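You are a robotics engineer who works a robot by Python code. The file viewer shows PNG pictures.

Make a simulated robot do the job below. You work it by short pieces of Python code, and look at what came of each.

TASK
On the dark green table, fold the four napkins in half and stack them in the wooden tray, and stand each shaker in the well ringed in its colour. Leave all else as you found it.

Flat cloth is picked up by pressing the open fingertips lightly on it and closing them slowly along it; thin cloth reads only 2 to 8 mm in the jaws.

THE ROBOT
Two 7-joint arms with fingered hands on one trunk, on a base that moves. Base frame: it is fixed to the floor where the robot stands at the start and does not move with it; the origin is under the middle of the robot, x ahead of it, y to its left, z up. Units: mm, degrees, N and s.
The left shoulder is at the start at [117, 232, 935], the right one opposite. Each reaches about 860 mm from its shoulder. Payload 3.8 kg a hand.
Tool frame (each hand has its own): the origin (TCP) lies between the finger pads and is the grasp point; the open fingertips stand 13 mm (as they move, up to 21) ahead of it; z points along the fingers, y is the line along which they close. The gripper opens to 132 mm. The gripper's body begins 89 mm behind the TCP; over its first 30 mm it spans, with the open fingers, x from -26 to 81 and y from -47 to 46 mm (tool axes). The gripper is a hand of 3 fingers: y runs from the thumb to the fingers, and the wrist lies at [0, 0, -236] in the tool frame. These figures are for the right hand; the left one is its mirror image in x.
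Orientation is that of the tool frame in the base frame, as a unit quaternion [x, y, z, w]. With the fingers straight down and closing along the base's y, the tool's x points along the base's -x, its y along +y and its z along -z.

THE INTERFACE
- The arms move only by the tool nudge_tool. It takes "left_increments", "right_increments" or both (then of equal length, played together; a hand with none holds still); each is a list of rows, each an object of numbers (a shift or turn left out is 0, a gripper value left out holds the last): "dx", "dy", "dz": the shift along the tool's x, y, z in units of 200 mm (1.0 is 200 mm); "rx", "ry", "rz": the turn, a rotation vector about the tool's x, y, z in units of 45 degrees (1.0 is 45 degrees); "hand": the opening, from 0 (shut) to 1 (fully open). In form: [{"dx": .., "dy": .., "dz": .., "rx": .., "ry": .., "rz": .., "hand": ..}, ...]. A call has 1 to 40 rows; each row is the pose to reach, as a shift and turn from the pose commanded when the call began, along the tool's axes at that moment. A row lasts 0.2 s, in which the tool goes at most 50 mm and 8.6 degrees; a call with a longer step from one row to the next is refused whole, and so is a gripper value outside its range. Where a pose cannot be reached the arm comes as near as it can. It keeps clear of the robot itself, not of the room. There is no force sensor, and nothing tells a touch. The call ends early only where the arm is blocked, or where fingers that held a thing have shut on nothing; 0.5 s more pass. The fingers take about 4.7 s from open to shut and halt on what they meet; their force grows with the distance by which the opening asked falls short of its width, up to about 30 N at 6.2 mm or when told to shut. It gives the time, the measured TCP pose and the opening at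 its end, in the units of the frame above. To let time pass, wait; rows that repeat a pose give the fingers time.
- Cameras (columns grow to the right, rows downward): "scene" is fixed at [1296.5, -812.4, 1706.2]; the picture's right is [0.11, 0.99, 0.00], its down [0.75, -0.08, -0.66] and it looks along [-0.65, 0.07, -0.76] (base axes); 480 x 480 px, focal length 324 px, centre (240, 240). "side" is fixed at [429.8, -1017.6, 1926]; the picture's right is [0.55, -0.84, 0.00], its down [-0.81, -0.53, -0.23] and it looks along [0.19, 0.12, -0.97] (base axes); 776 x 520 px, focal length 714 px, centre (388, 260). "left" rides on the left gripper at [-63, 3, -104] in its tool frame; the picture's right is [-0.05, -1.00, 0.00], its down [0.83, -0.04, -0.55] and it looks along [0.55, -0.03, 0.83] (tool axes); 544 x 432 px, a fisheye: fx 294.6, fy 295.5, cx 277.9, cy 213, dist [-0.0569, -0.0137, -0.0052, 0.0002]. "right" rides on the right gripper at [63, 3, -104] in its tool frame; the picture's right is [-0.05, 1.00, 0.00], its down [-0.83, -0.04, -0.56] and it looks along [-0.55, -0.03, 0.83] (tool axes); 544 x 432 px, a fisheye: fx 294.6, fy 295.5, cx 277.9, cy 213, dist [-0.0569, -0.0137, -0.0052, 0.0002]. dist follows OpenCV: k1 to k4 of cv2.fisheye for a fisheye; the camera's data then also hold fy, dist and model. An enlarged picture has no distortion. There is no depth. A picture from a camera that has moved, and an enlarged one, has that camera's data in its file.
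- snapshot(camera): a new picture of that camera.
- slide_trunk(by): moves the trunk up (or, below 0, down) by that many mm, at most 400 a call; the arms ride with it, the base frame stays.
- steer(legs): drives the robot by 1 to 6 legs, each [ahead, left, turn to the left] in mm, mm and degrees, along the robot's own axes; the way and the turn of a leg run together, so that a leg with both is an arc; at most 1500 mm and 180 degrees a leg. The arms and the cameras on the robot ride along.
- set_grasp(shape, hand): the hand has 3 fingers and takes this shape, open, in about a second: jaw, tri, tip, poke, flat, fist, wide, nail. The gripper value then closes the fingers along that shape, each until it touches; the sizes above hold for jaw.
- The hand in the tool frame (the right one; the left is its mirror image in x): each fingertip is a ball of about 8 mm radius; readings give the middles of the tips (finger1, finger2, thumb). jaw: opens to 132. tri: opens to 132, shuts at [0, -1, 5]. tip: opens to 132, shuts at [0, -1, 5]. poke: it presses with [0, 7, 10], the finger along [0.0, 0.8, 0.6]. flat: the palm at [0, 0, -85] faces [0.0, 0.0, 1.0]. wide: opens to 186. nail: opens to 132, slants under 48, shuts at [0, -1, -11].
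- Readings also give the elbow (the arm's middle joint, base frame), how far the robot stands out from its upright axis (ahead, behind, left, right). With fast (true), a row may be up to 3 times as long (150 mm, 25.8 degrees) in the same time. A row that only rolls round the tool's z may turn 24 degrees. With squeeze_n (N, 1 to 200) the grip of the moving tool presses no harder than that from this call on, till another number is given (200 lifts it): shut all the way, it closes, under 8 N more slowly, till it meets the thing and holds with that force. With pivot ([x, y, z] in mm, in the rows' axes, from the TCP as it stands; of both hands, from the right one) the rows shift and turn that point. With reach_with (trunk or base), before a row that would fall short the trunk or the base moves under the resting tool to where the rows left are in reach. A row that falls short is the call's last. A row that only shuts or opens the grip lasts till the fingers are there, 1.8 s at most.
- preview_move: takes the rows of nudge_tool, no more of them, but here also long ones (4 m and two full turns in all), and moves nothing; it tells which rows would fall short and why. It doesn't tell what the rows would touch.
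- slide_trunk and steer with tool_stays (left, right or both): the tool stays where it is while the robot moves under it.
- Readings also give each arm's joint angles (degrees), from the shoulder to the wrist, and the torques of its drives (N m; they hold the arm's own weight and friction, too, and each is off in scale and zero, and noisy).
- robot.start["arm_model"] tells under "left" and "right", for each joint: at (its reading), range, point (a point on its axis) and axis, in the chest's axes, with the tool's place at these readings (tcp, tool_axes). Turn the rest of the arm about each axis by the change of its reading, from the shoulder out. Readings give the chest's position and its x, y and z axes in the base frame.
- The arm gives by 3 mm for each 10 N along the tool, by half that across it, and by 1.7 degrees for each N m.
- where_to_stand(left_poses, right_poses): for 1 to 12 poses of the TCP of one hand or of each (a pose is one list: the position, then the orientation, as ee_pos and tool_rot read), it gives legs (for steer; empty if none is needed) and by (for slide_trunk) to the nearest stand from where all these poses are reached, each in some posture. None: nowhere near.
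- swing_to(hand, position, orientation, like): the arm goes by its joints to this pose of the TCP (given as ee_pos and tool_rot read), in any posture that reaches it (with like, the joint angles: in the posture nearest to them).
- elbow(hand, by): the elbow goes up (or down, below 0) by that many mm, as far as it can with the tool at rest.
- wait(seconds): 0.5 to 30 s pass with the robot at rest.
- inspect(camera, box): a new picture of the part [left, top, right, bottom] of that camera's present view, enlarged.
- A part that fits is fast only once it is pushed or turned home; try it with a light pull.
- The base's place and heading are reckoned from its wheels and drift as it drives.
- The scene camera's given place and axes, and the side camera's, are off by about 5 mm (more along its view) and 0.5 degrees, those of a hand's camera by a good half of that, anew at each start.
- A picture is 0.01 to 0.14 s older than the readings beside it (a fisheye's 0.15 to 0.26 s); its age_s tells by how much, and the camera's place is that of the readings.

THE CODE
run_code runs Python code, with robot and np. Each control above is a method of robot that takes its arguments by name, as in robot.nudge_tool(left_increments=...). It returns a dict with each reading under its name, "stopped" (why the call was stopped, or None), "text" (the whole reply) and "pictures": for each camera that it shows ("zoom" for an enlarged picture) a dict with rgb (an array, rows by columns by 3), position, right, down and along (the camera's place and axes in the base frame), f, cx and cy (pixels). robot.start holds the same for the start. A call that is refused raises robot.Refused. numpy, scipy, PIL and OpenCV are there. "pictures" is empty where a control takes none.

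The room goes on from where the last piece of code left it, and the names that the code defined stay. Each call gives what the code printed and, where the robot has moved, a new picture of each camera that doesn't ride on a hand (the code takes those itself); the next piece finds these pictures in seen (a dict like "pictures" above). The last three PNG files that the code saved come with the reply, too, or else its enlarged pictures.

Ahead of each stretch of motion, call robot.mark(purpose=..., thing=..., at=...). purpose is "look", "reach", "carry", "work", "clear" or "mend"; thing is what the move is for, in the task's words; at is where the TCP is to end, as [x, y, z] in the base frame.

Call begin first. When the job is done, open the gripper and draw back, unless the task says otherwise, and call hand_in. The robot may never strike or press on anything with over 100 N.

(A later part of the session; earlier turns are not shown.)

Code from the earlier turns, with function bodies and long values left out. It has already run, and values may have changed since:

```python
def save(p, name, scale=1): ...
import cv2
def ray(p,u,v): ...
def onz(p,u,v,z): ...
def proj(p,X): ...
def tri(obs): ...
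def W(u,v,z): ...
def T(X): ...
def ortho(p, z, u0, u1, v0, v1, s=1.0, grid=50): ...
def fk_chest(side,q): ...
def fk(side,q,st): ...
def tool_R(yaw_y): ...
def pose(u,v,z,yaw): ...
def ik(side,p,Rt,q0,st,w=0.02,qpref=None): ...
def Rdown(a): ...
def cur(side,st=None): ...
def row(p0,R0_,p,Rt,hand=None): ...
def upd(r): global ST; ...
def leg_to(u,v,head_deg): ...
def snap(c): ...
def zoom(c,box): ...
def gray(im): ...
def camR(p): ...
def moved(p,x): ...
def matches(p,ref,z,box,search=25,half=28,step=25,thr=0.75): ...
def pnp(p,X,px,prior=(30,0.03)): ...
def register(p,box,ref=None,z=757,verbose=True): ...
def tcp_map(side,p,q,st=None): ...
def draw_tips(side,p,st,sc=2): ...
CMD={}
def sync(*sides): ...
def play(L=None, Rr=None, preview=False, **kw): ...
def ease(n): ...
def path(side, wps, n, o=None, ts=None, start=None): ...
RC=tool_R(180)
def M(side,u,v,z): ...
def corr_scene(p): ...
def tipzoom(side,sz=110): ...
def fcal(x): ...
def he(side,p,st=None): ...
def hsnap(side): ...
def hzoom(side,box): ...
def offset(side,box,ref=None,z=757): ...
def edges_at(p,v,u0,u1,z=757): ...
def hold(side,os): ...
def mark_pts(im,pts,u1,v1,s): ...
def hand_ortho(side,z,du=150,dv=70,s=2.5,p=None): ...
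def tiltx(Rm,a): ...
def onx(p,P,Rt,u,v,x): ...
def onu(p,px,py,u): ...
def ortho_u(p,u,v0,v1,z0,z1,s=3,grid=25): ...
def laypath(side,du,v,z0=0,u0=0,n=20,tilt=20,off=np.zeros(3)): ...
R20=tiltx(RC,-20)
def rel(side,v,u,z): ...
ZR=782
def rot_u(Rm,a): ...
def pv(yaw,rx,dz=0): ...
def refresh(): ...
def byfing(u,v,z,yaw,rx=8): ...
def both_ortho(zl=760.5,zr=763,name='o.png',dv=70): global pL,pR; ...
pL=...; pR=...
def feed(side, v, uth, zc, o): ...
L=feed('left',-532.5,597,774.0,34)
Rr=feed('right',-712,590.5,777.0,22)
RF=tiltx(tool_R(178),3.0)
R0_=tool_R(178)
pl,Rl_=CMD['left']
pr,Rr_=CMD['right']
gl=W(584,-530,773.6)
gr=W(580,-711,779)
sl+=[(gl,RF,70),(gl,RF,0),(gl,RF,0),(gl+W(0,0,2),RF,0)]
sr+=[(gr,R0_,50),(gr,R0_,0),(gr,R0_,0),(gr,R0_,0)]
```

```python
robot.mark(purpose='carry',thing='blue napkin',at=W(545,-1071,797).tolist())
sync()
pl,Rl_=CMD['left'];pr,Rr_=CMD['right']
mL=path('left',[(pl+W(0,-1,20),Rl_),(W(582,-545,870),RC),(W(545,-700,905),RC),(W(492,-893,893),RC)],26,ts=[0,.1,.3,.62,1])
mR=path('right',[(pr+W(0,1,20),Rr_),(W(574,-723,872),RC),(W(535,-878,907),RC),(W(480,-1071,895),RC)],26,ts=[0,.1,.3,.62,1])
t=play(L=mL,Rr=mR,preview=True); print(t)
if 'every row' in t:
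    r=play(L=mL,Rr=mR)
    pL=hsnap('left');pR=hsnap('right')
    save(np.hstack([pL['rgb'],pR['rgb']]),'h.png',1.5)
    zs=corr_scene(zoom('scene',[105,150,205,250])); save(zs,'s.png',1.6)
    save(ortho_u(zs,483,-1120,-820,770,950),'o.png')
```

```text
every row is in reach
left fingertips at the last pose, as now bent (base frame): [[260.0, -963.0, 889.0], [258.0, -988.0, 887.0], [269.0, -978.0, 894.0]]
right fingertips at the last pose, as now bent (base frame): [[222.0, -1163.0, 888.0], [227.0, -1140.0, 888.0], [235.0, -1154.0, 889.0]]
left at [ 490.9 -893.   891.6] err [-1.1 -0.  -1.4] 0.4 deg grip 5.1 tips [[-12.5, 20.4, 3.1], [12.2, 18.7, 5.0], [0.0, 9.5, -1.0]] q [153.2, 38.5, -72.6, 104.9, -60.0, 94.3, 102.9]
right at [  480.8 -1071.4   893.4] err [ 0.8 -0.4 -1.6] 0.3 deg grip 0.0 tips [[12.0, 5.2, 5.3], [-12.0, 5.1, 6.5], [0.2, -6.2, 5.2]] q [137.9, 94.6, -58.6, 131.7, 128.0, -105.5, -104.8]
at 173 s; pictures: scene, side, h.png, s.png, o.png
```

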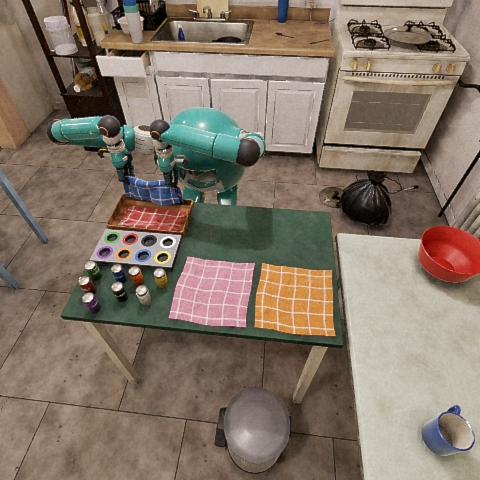

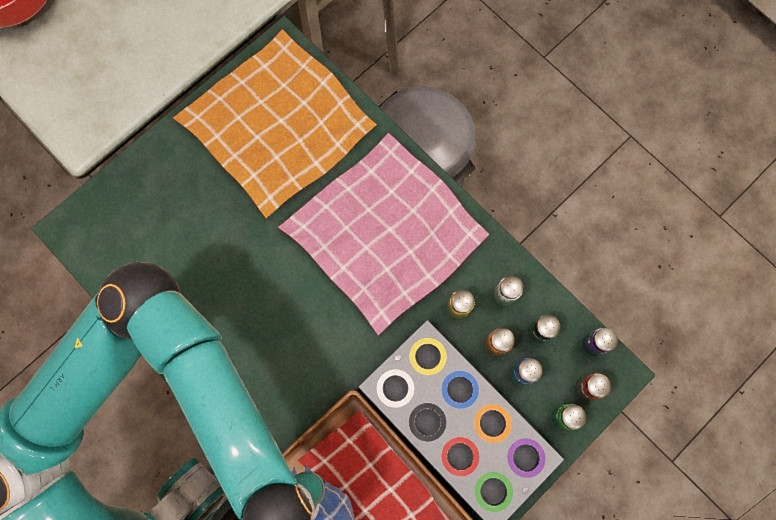

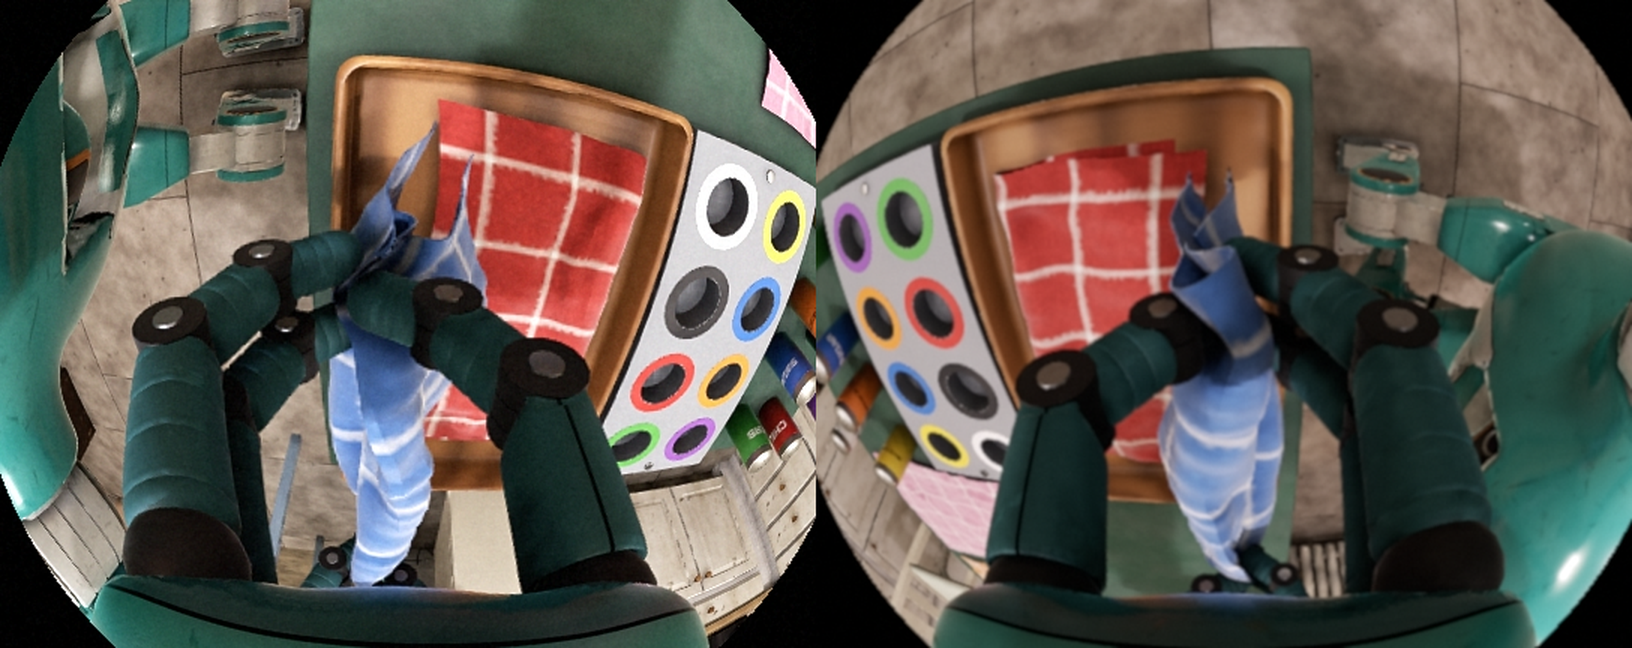

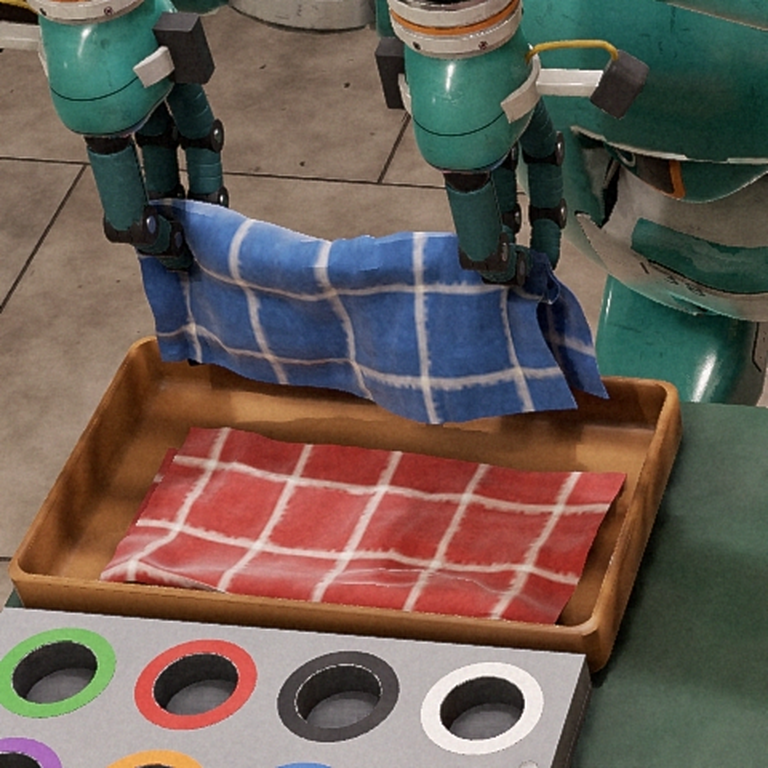

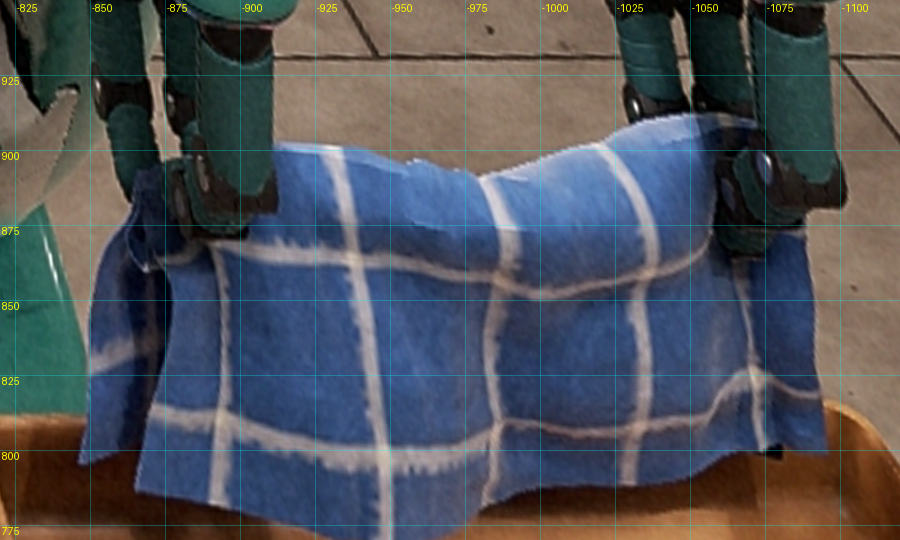

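```python
robot.mark(purpose='carry',thing='blue napkin',at=W(562,-1073,798).tolist())
def lay(side,pts,du,v,dz=0,n=18,tilt=24,Rb=None):
    Rb=RC if Rb is None else Rb
    return path(side,[(W(u+du,v,z+dz),tiltx(Rb,-tilt*t)) for u,z,t in pts],n)
pts=[(474,868,0),(482,853,0.1),(499,840,0.3),(523,823,0.6),(546,809,0.85),(562,799,1)]
lL=lay('left',pts,12,-890,-2); lR=lay('right',pts,0,-1073)
t=play(L=lL,Rr=lR,preview=True); print(t)
if 'every row' in t:
    r=play(L=lL,Rr=lR)
    pL=hsnap('left');pR=hsnap('right')
    save(np.hstack([pL['rgb'],pR['rgb']]),'h.png',1.5)
    save(zoom('scene',[95,160,205,270]),'s.png',1.5)
    save(np.hstack([ortho(pL,773,440,660,-1000,-810,2.5,25),ortho(pR,775,440,660,-1140,-950,2.5,25)]),'o.png',1.3)
```

```text
every row is in reach
left fingertips at the last pose, as now bent (base frame): [[342.0, -979.0, 802.0], [339.0, -1003.0, 799.0], [352.0, -994.0, 800.0]]
right fingertips at the last pose, as now bent (base frame): [[299.0, -1182.0, 794.0], [304.0, -1159.0, 794.0], [312.0, -1173.0, 791.0]]
left at [ 572.9 -889.6  795.7] err [-1.1  0.4 -1.3] 0.3 deg grip 5.5 tips [[-11.5, 21.4, 3.3], [11.9, 16.9, 5.9], [-0.5, 10.3, -1.2]] q [135.6, 34.0, -77.7, 79.5, -56.5, 98.4, 78.3]
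right at [  562.5 -1073.1   797.2] err [ 0.5 -0.1 -1.8] 0.4 deg grip 0.0 tips [[12.0, 5.2, 5.3], [-12.0, 5.1, 6.5], [0.2, -6.2, 5.2]] q [122.8, 79.6, -71.3, 105.6, 122.1, -107.9, -121.2]
at 178 s; pictures: scene, side, h.png, s.png, o.png
```

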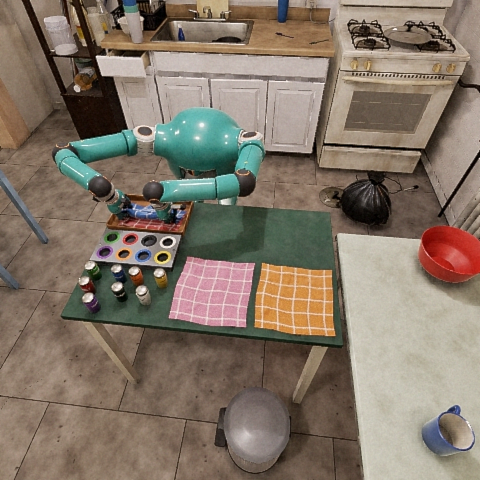

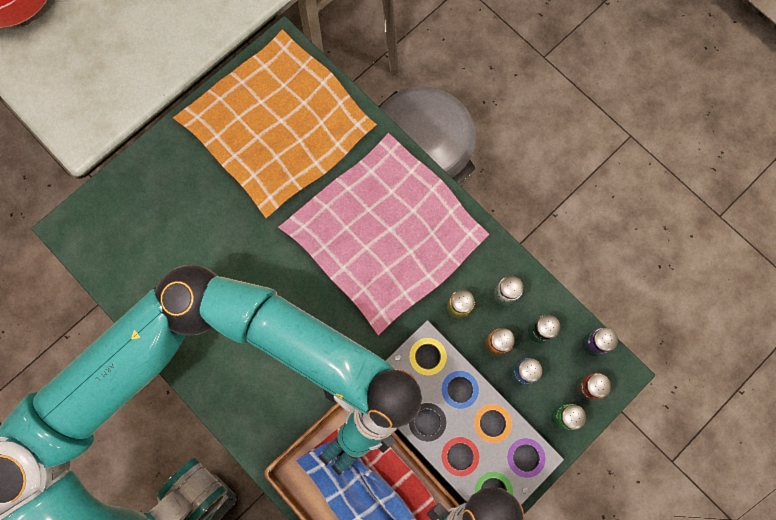

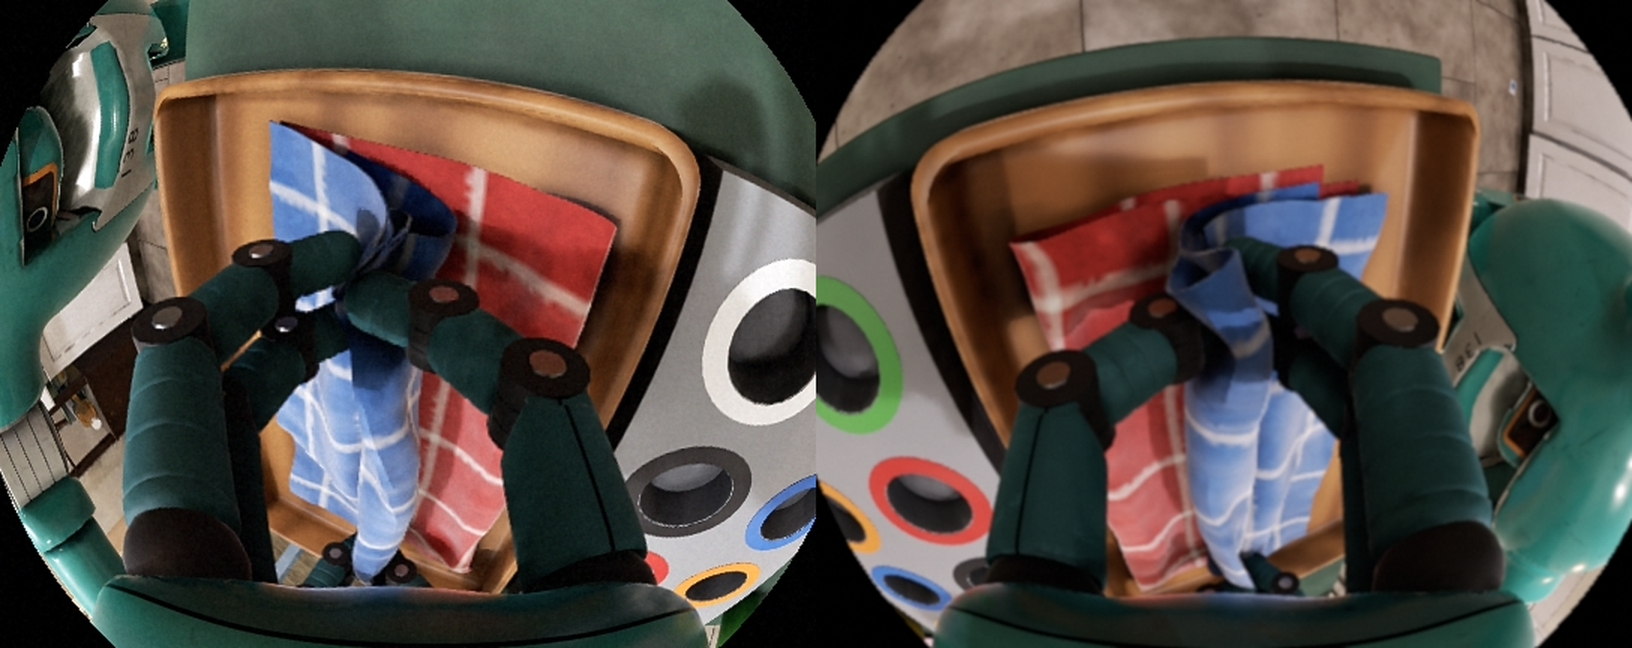

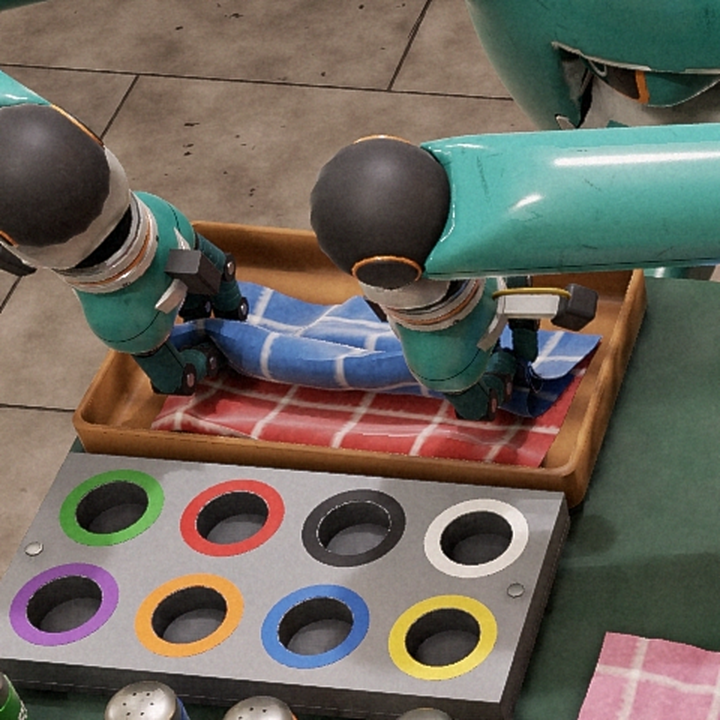

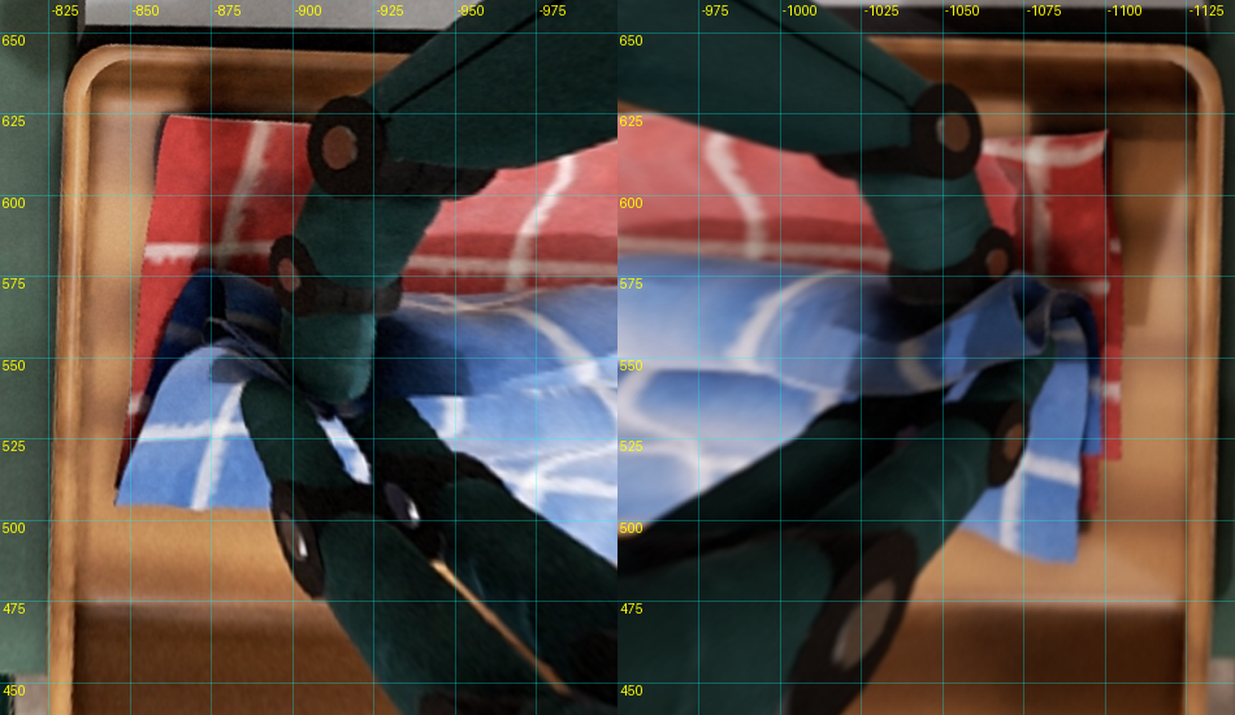

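```python
robot.mark(purpose='clear',thing='blue napkin',at=W(622,-1073,860).tolist())
def rel2(side,v,u,z,o=38):
    p,Rm=CMD[side]; u0=T(p)[0]
    s=[(W(u0+(u-u0)*0.35,v,z+1),tiltx(RC,-22.5),0),(W(u0+(u-u0)*0.75,v,z),tiltx(RC,-21),0),(W(u,v,z),R20,0),(W(u,v,z),R20,o),(W(u,v,z),R20,o)]
    s+=path(side,[(W(u+22,v,z+19),R20),(W(u+42,v,z+62),tiltx(RC,-8))],9,o=o+4,start=(s[-1][0],R20))
    return s
r=play(L=rel2('left',-890,581,798),Rr=rel2('right',-1073,577,799))
pL=hsnap('left');pR=hsnap('right')
save(np.hstack([pL['rgb'],pR['rgb']]),'h.png',1.5)
save(zoom('scene',[95,160,205,270]),'s.png',1.5)
save(np.hstack([ortho(pL,776,440,660,-1130,-810,2.5,25),ortho(pR,778,440,660,-1140,-820,2.5,25)]),'o.png')
```

```text
left at [ 622.2 -889.5  858.9] err [-0.8  0.5 -1.1] 0.2 deg grip 42.5 tips [[-11.6, 28.3, 4.8], [12.0, 29.4, 5.1], [0.0, -30.1, 3.6]] q [144.7, 34.9, -77.3, 76.7, -64.0, 100.2, 76.6]
right at [  619.7 -1073.8   858.8] err [ 0.7 -0.8 -2.2] 0.5 deg grip 41.7 tips [[12.3, 28.5, 6.1], [-12.1, 29.3, 5.1], [0.0, -29.0, 3.8]] q [130.9, 79.3, -67.8, 101.3, 114.3, -108.9, -123.4]
at 182 s; pictures: scene, side, h.png, s.png, o.png
```

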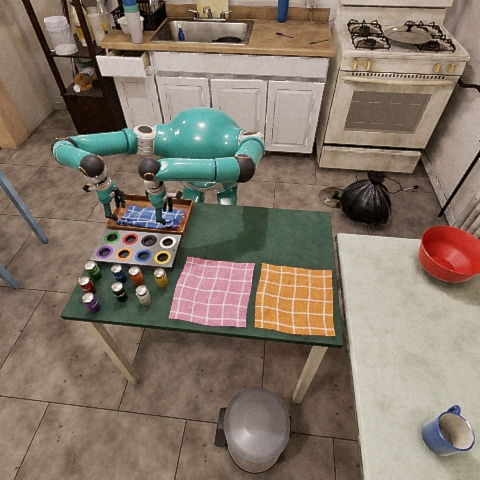

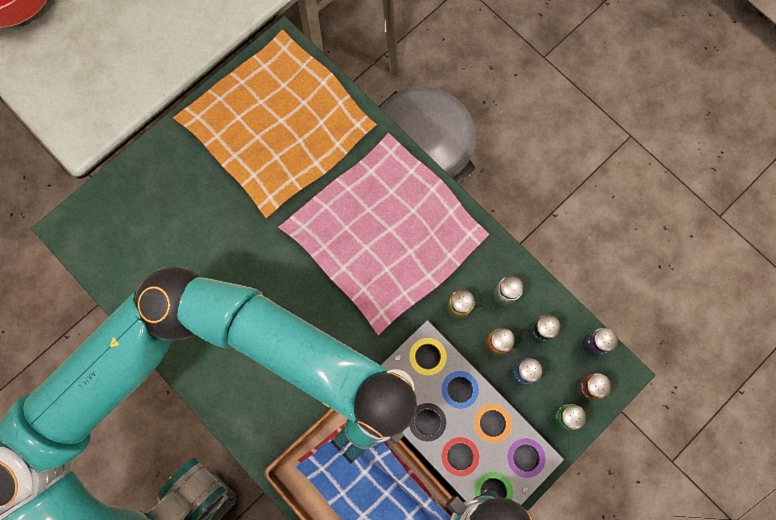

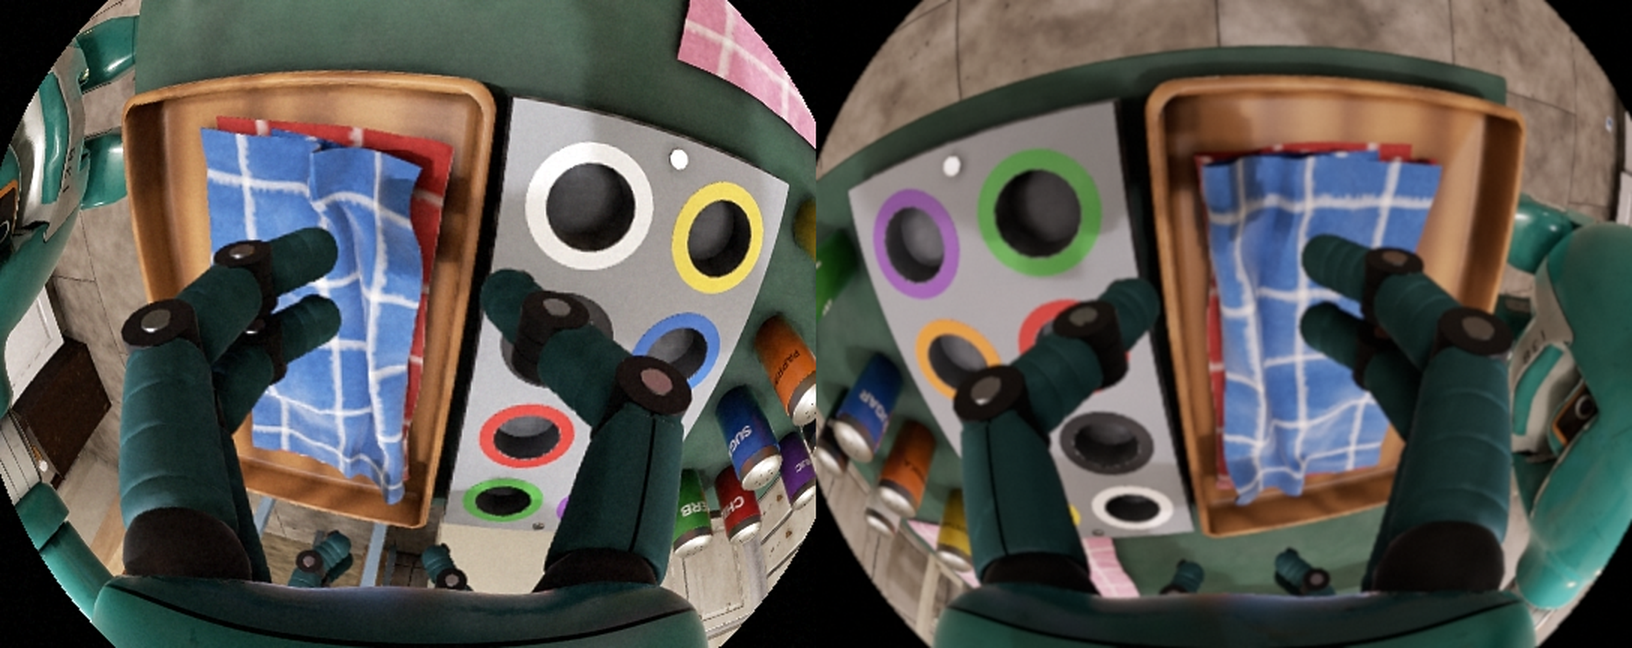

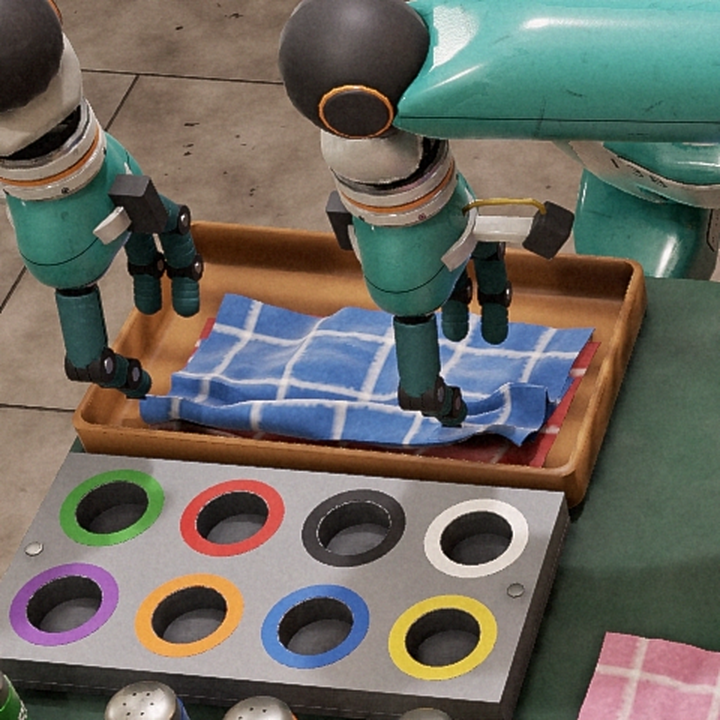

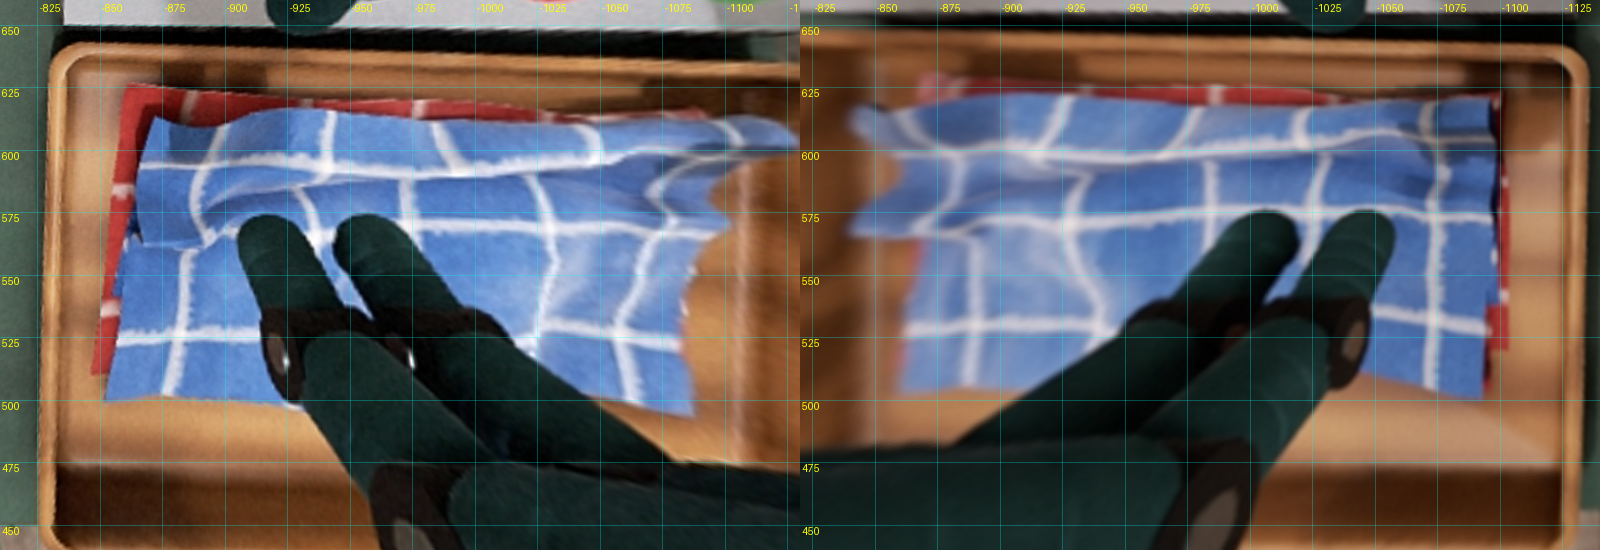

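```python
zl=hzoom('left',[115,60,315,160]); zr=hzoom('right',[240,75,440,175])
save(zl,'zl.png',2); save(zr,'zr.png',2)
save(np.hstack([ortho(zl,774,480,640,-900,-830,5,10),ortho(zr,776,480,640,-1115,-1045,5,10)]),'o.png',1.2)
```

```text
at 182 s; pictures: zl.png, zr.png, o.png
```

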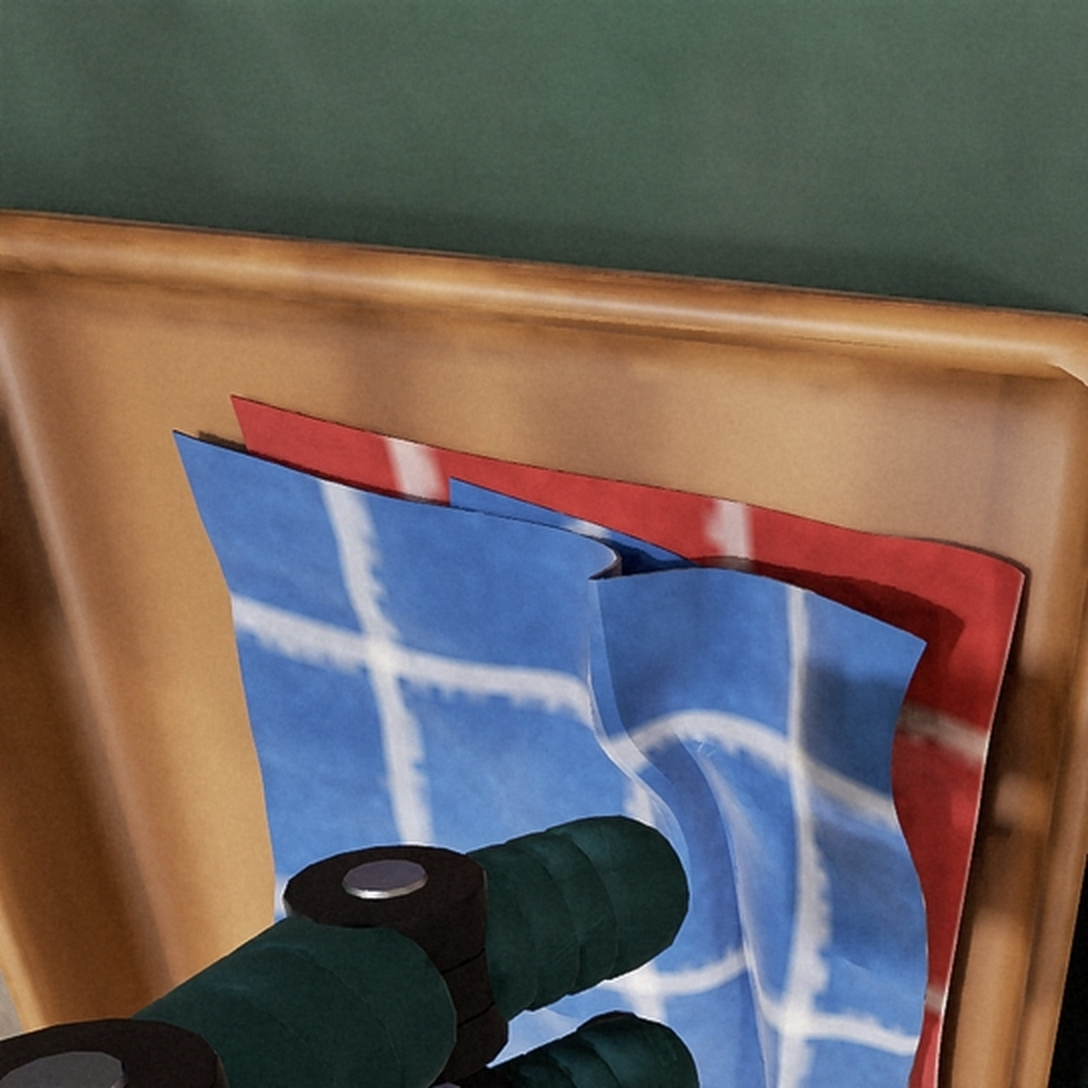

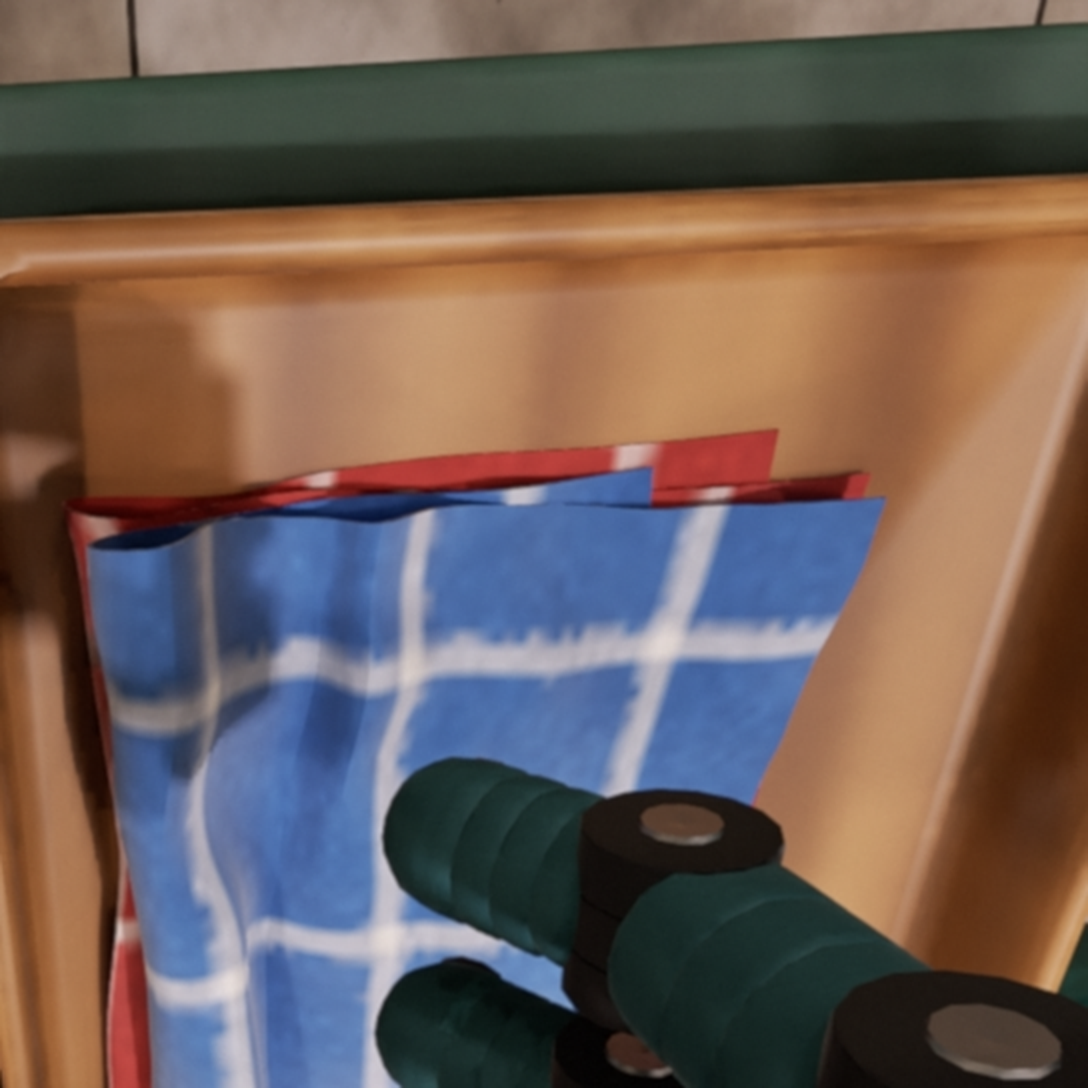

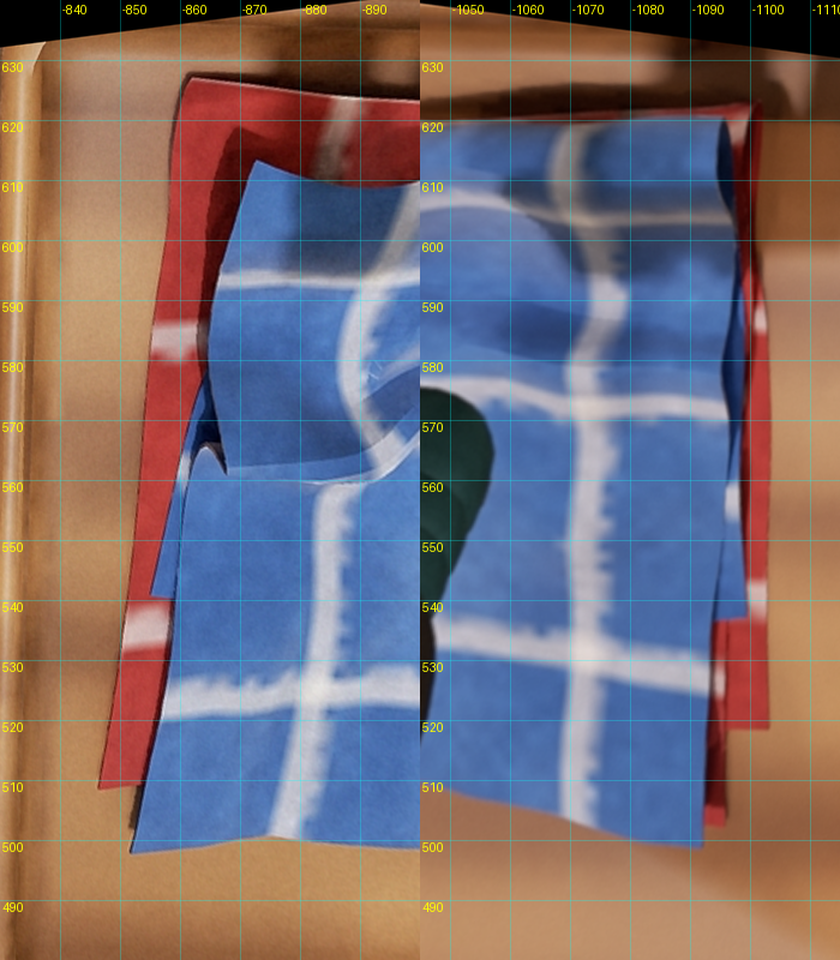

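```python
oL,pL,qL=offset('left',(680,790,-1090,-840),z=ZR); oR,pR,qR=offset('right',(680,790,-1090,-840),z=ZR)
def tomap(p,pbase,q):
    dR=camR(q)@camR(pbase).T; o=dict(p); o['position']=q['position']; o['right'],o['down'],o['along']=(dR@camR(p)).T; return o
zsL=corr_scene(zoom('scene',[160,200,196,236])); zsR=corr_scene(zoom('scene',[108,196,144,232]))
zl2=tomap(hzoom('left',[130,70,310,220]),pL,qL); zr2=tomap(hzoom('right',[245,85,425,235]),pR,qR)
zlf=tomap(hzoom('left',[160,255,290,345]),pL,qL); zrf=tomap(hzoom('right',[255,255,385,345]),pR,qR)
save(np.hstack([cv2.resize(zsR['rgb'],(816,816)),cv2.resize(zsL['rgb'],(816,816))]),'s.png')
save(np.hstack([zl2['rgb'],zr2['rgb']]),'h.png',1.5)
save(np.hstack([zrf['rgb'],zlf['rgb']]),'h2.png',1.5)
```

```text
n 28 med err 0.54 shift [ 3.1 15.5 -5.9] rot [-0.59, -0.68, 0.87]
left tcp in map [ 627.6 -875.2  853.5] OFF [ -5.3 -14.2   5.4]
n 21 med err 0.52 shift [ 1.7 10.8 -6.5] rot [-0.43, -0.21, 0.19]
right tcp in map [  621.6 -1063.8   851.7] OFF [ -1.9 -10.    7.1]
at 182 s; pictures: s.png, h.png, h2.png
```

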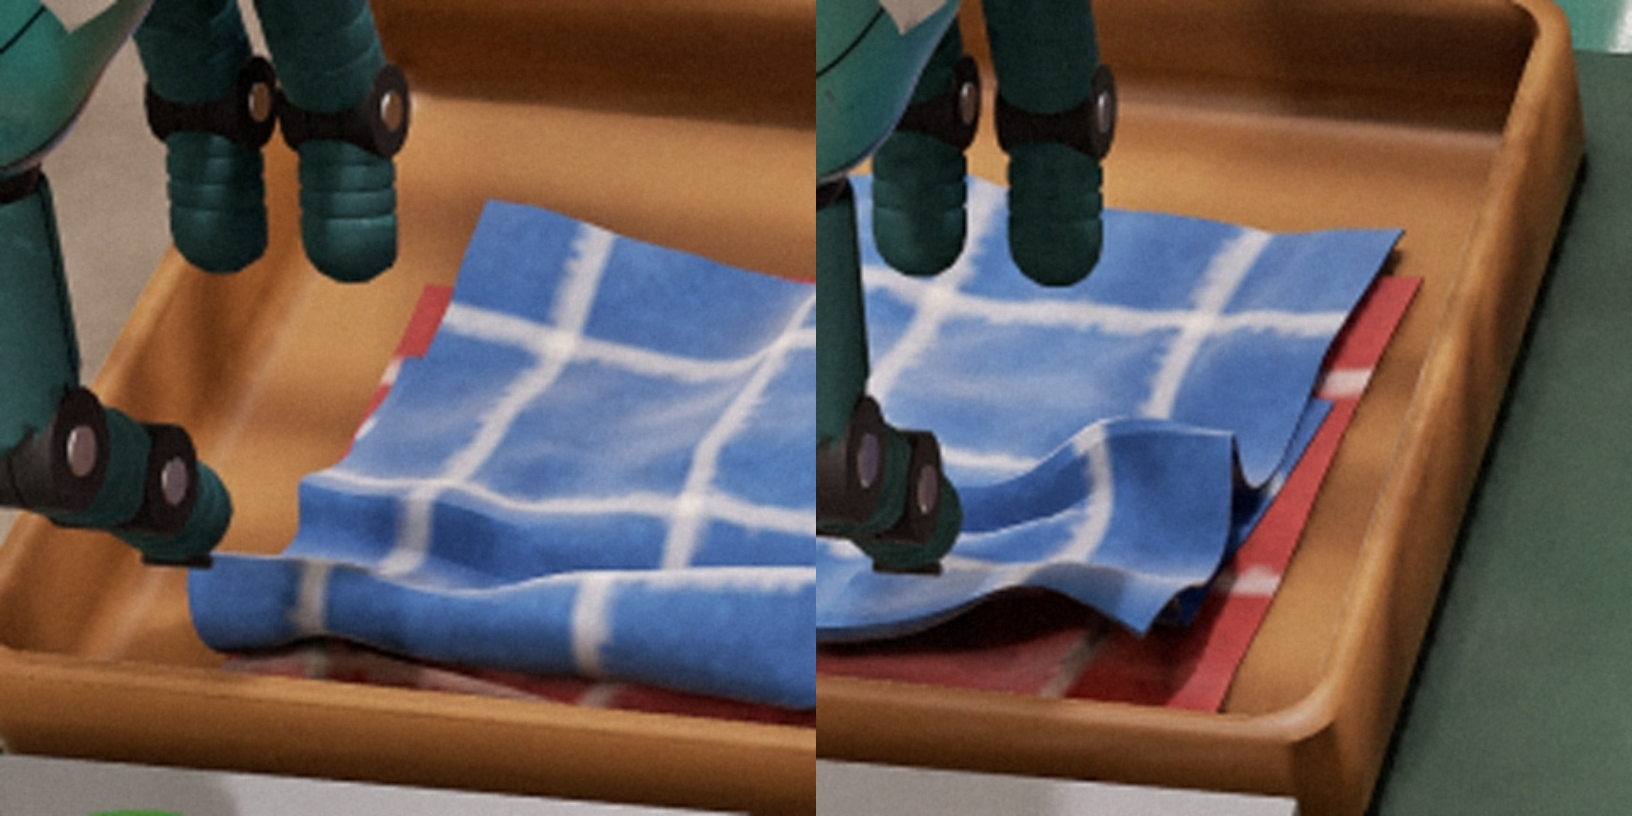

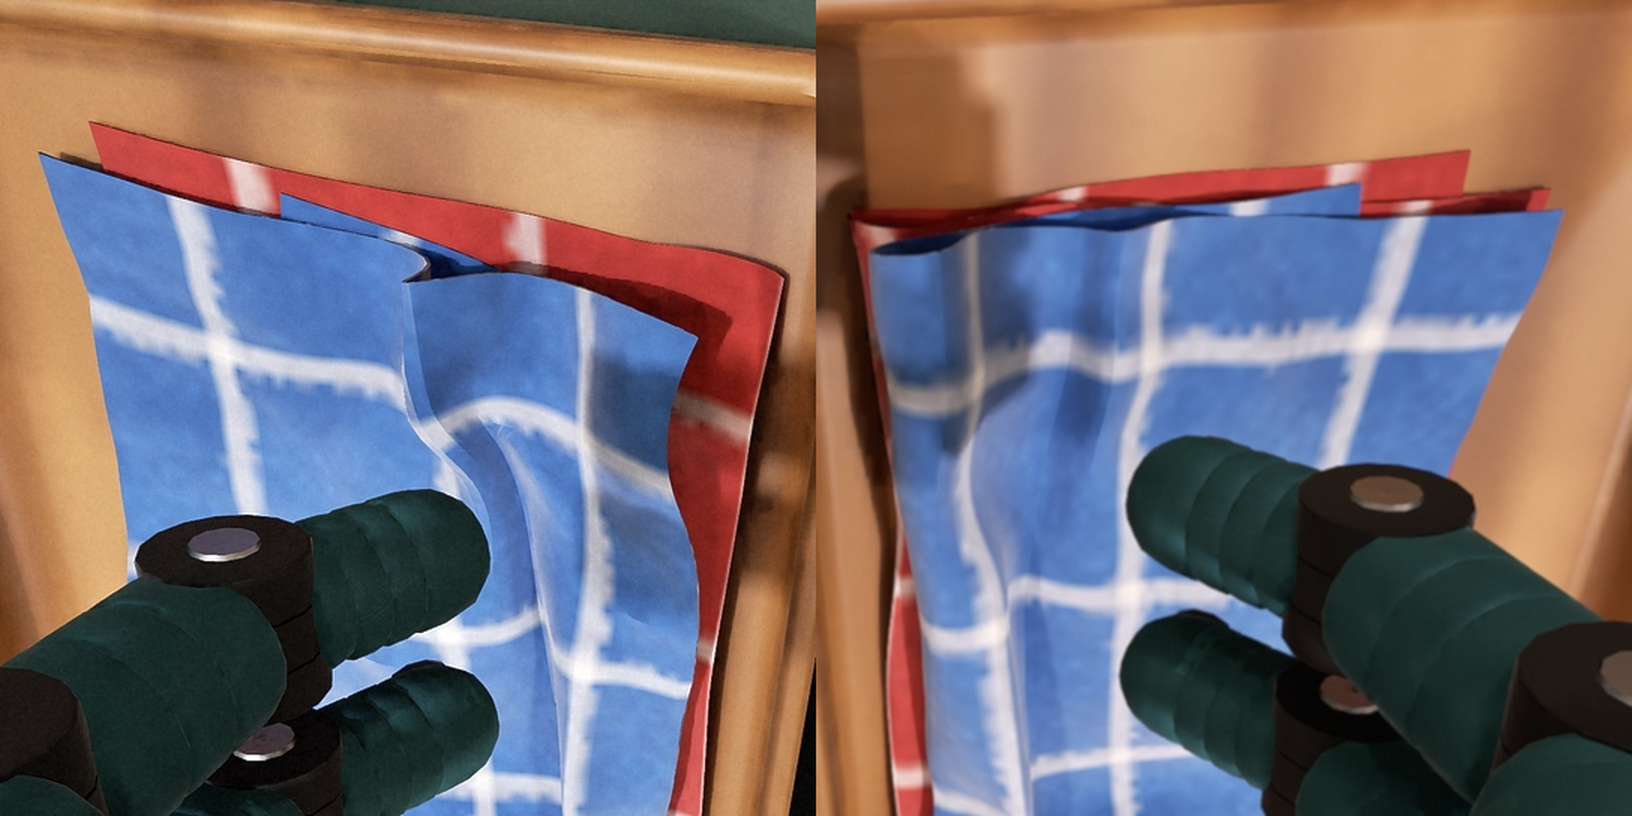

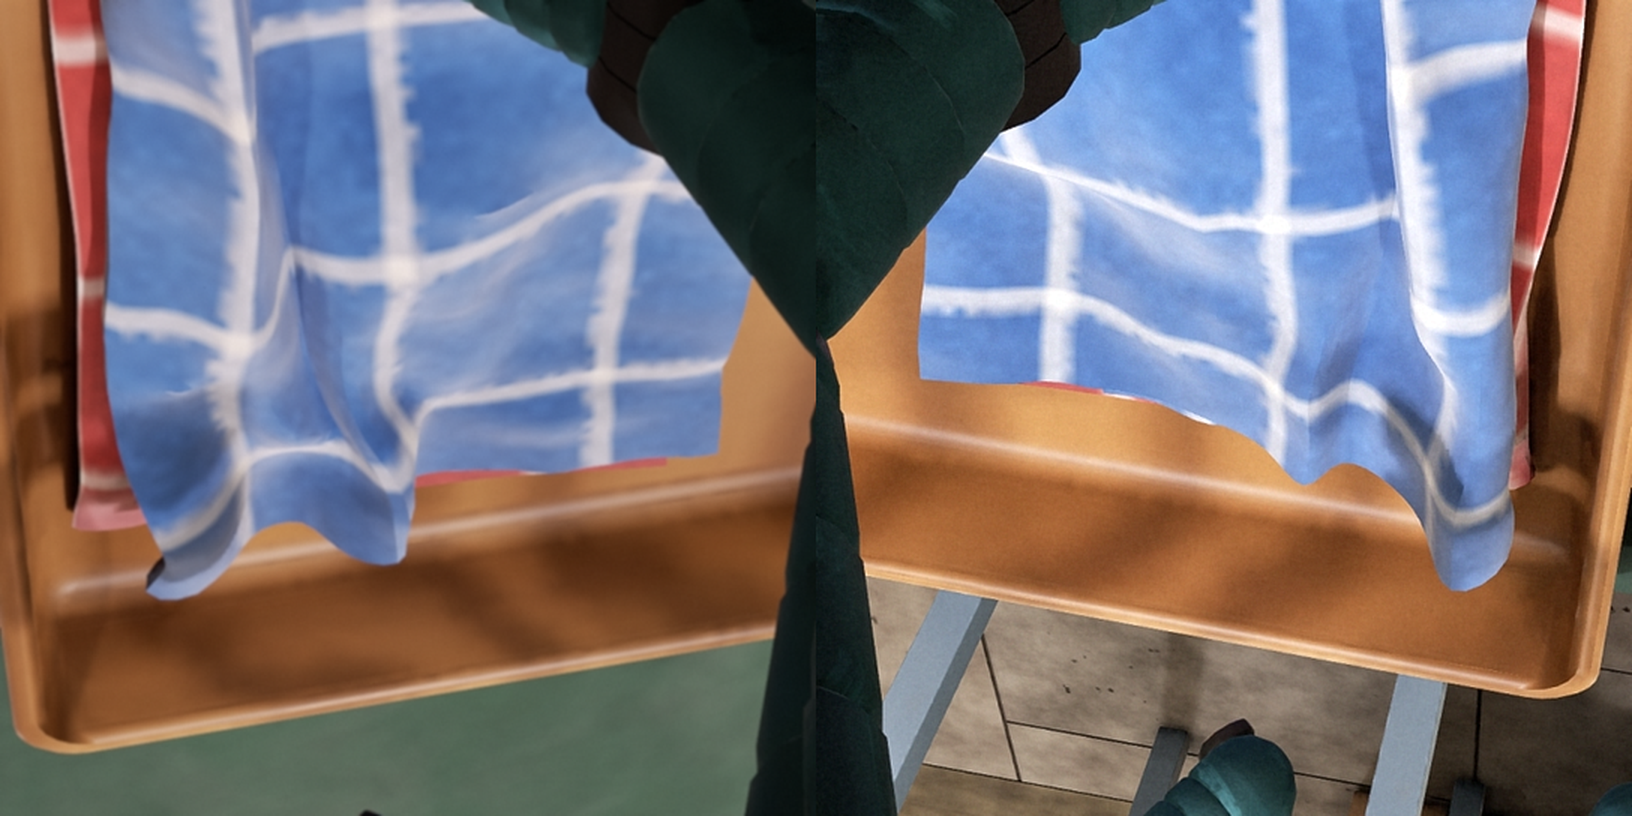

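```python
h=lambda p,x,y:(p,(x%816)/1.5,y/1.5)
sc=lambda p,x,y:(p,(x%816)*480/816,y*480/816)
for n,o in [('c1 l1',[h(zl2,222,352),h(zrf,600,375),sc(zsL,1200,320)]),
 ('c1 l3',[h(zl2,585,440),h(zrf,240,465),sc(zsL,1020,570)]),
 ('c1 pleat top',[h(zl2,425,440),h(zrf,400,487),sc(zsL,1092,430)]),
 ('c2 l2',[h(zl2,455,638),h(zrf,400,270)]),('c2 valley',[h(zl2,540,615),h(zrf,292,252)]),('c2 l3',[h(zl2,585,668),h(zrf,235,342)]),
 ('c2 crease',[h(zl2,692,688),h(zrf,105,318)]),
 ('c5 l1',[h(zr2,1375,340),h(zlf,1058,298),sc(zsR,562,345)]),('c5 l2',[h(zr2,1150,362),h(zlf,1272,385),sc(zsR,430,487)]),
 ('c5 valley',[h(zr2,1045,345),h(zlf,1355,388)]),
 ('c5 l3',[h(zr2,975,385),h(zlf,1435,478),sc(zsR,315,562)]),('c5 crease',[h(zr2,893,392),h(zlf,1510,500)]),
 ('c4 l2',[h(zr2,1127,595),h(zlf,1275,222),sc(zsR,692,502)]),('c4 valley',[h(zr2,1020,588),h(zlf,1395,208)]),('c4 l3',[h(zr2,1000,632),h(zlf,1430,320),sc(zsR,597,578)]),('c4 crease',[h(zr2,920,630),h(zlf,1508,305)])]:
    X,e=tri(o); print(n,T(X),e)
print('red corner',T(tri([h(zl2,90,121),sc(zsL,1423,277)])[0]),'rim far L',T(tri([h(zl2,812,92),sc(zsL,1310,735)])[0]))
```

```text
c1 l1 [ 527.7 -872.2  763.2] [0.9, 0.7, 1.6]
c1 l3 [ 601.7 -880.3  775.2] [3.0, 0.5, 3.2]
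c1 pleat top [ 574.2 -877.   783. ] [0.6, 0.3, 0.5]
c2 l2 [ 573.7 -922.6  773.4] [0.6, 0.6]
c2 valley [ 589.6 -920.1  763.9] [0.1, 0.1]
c2 l3 [ 603.1 -920.6  781.8] [0.0, 0.0]
c2 crease [ 623.8 -925.2  776.9] [0.1, 0.1]
c5 l1 [  528.1 -1060.6   761.1] [0.2, 1.4, 1.4]
c5 l2 [  575.  -1065.    770.9] [1.0, 1.7, 2.3]
c5 valley [  591.2 -1066.7   765.1] [1.5, 1.5]
c5 l3 [  608.6 -1069.2   783.9] [1.5, 2.9, 3.5]
c5 crease [  622.4 -1067.7   783.6] [0.7, 0.7]
c4 l2 [  577.1 -1017.2   772.8] [0.9, 1.2, 1.8]
c4 valley [  597.5 -1017.    764.2] [0.4, 0.4]
c4 l3 [  606.7 -1021.1   785.1] [1.1, 1.1, 0.8]
c4 crease [  620.  -1019.7   779.8] [0.0, 0.0]
red corner [ 512.1 -834.2  764.5] rim far L [ 634.7 -822.5  775.2]
at 182 s; pictures: none, as the robot has not moved
```

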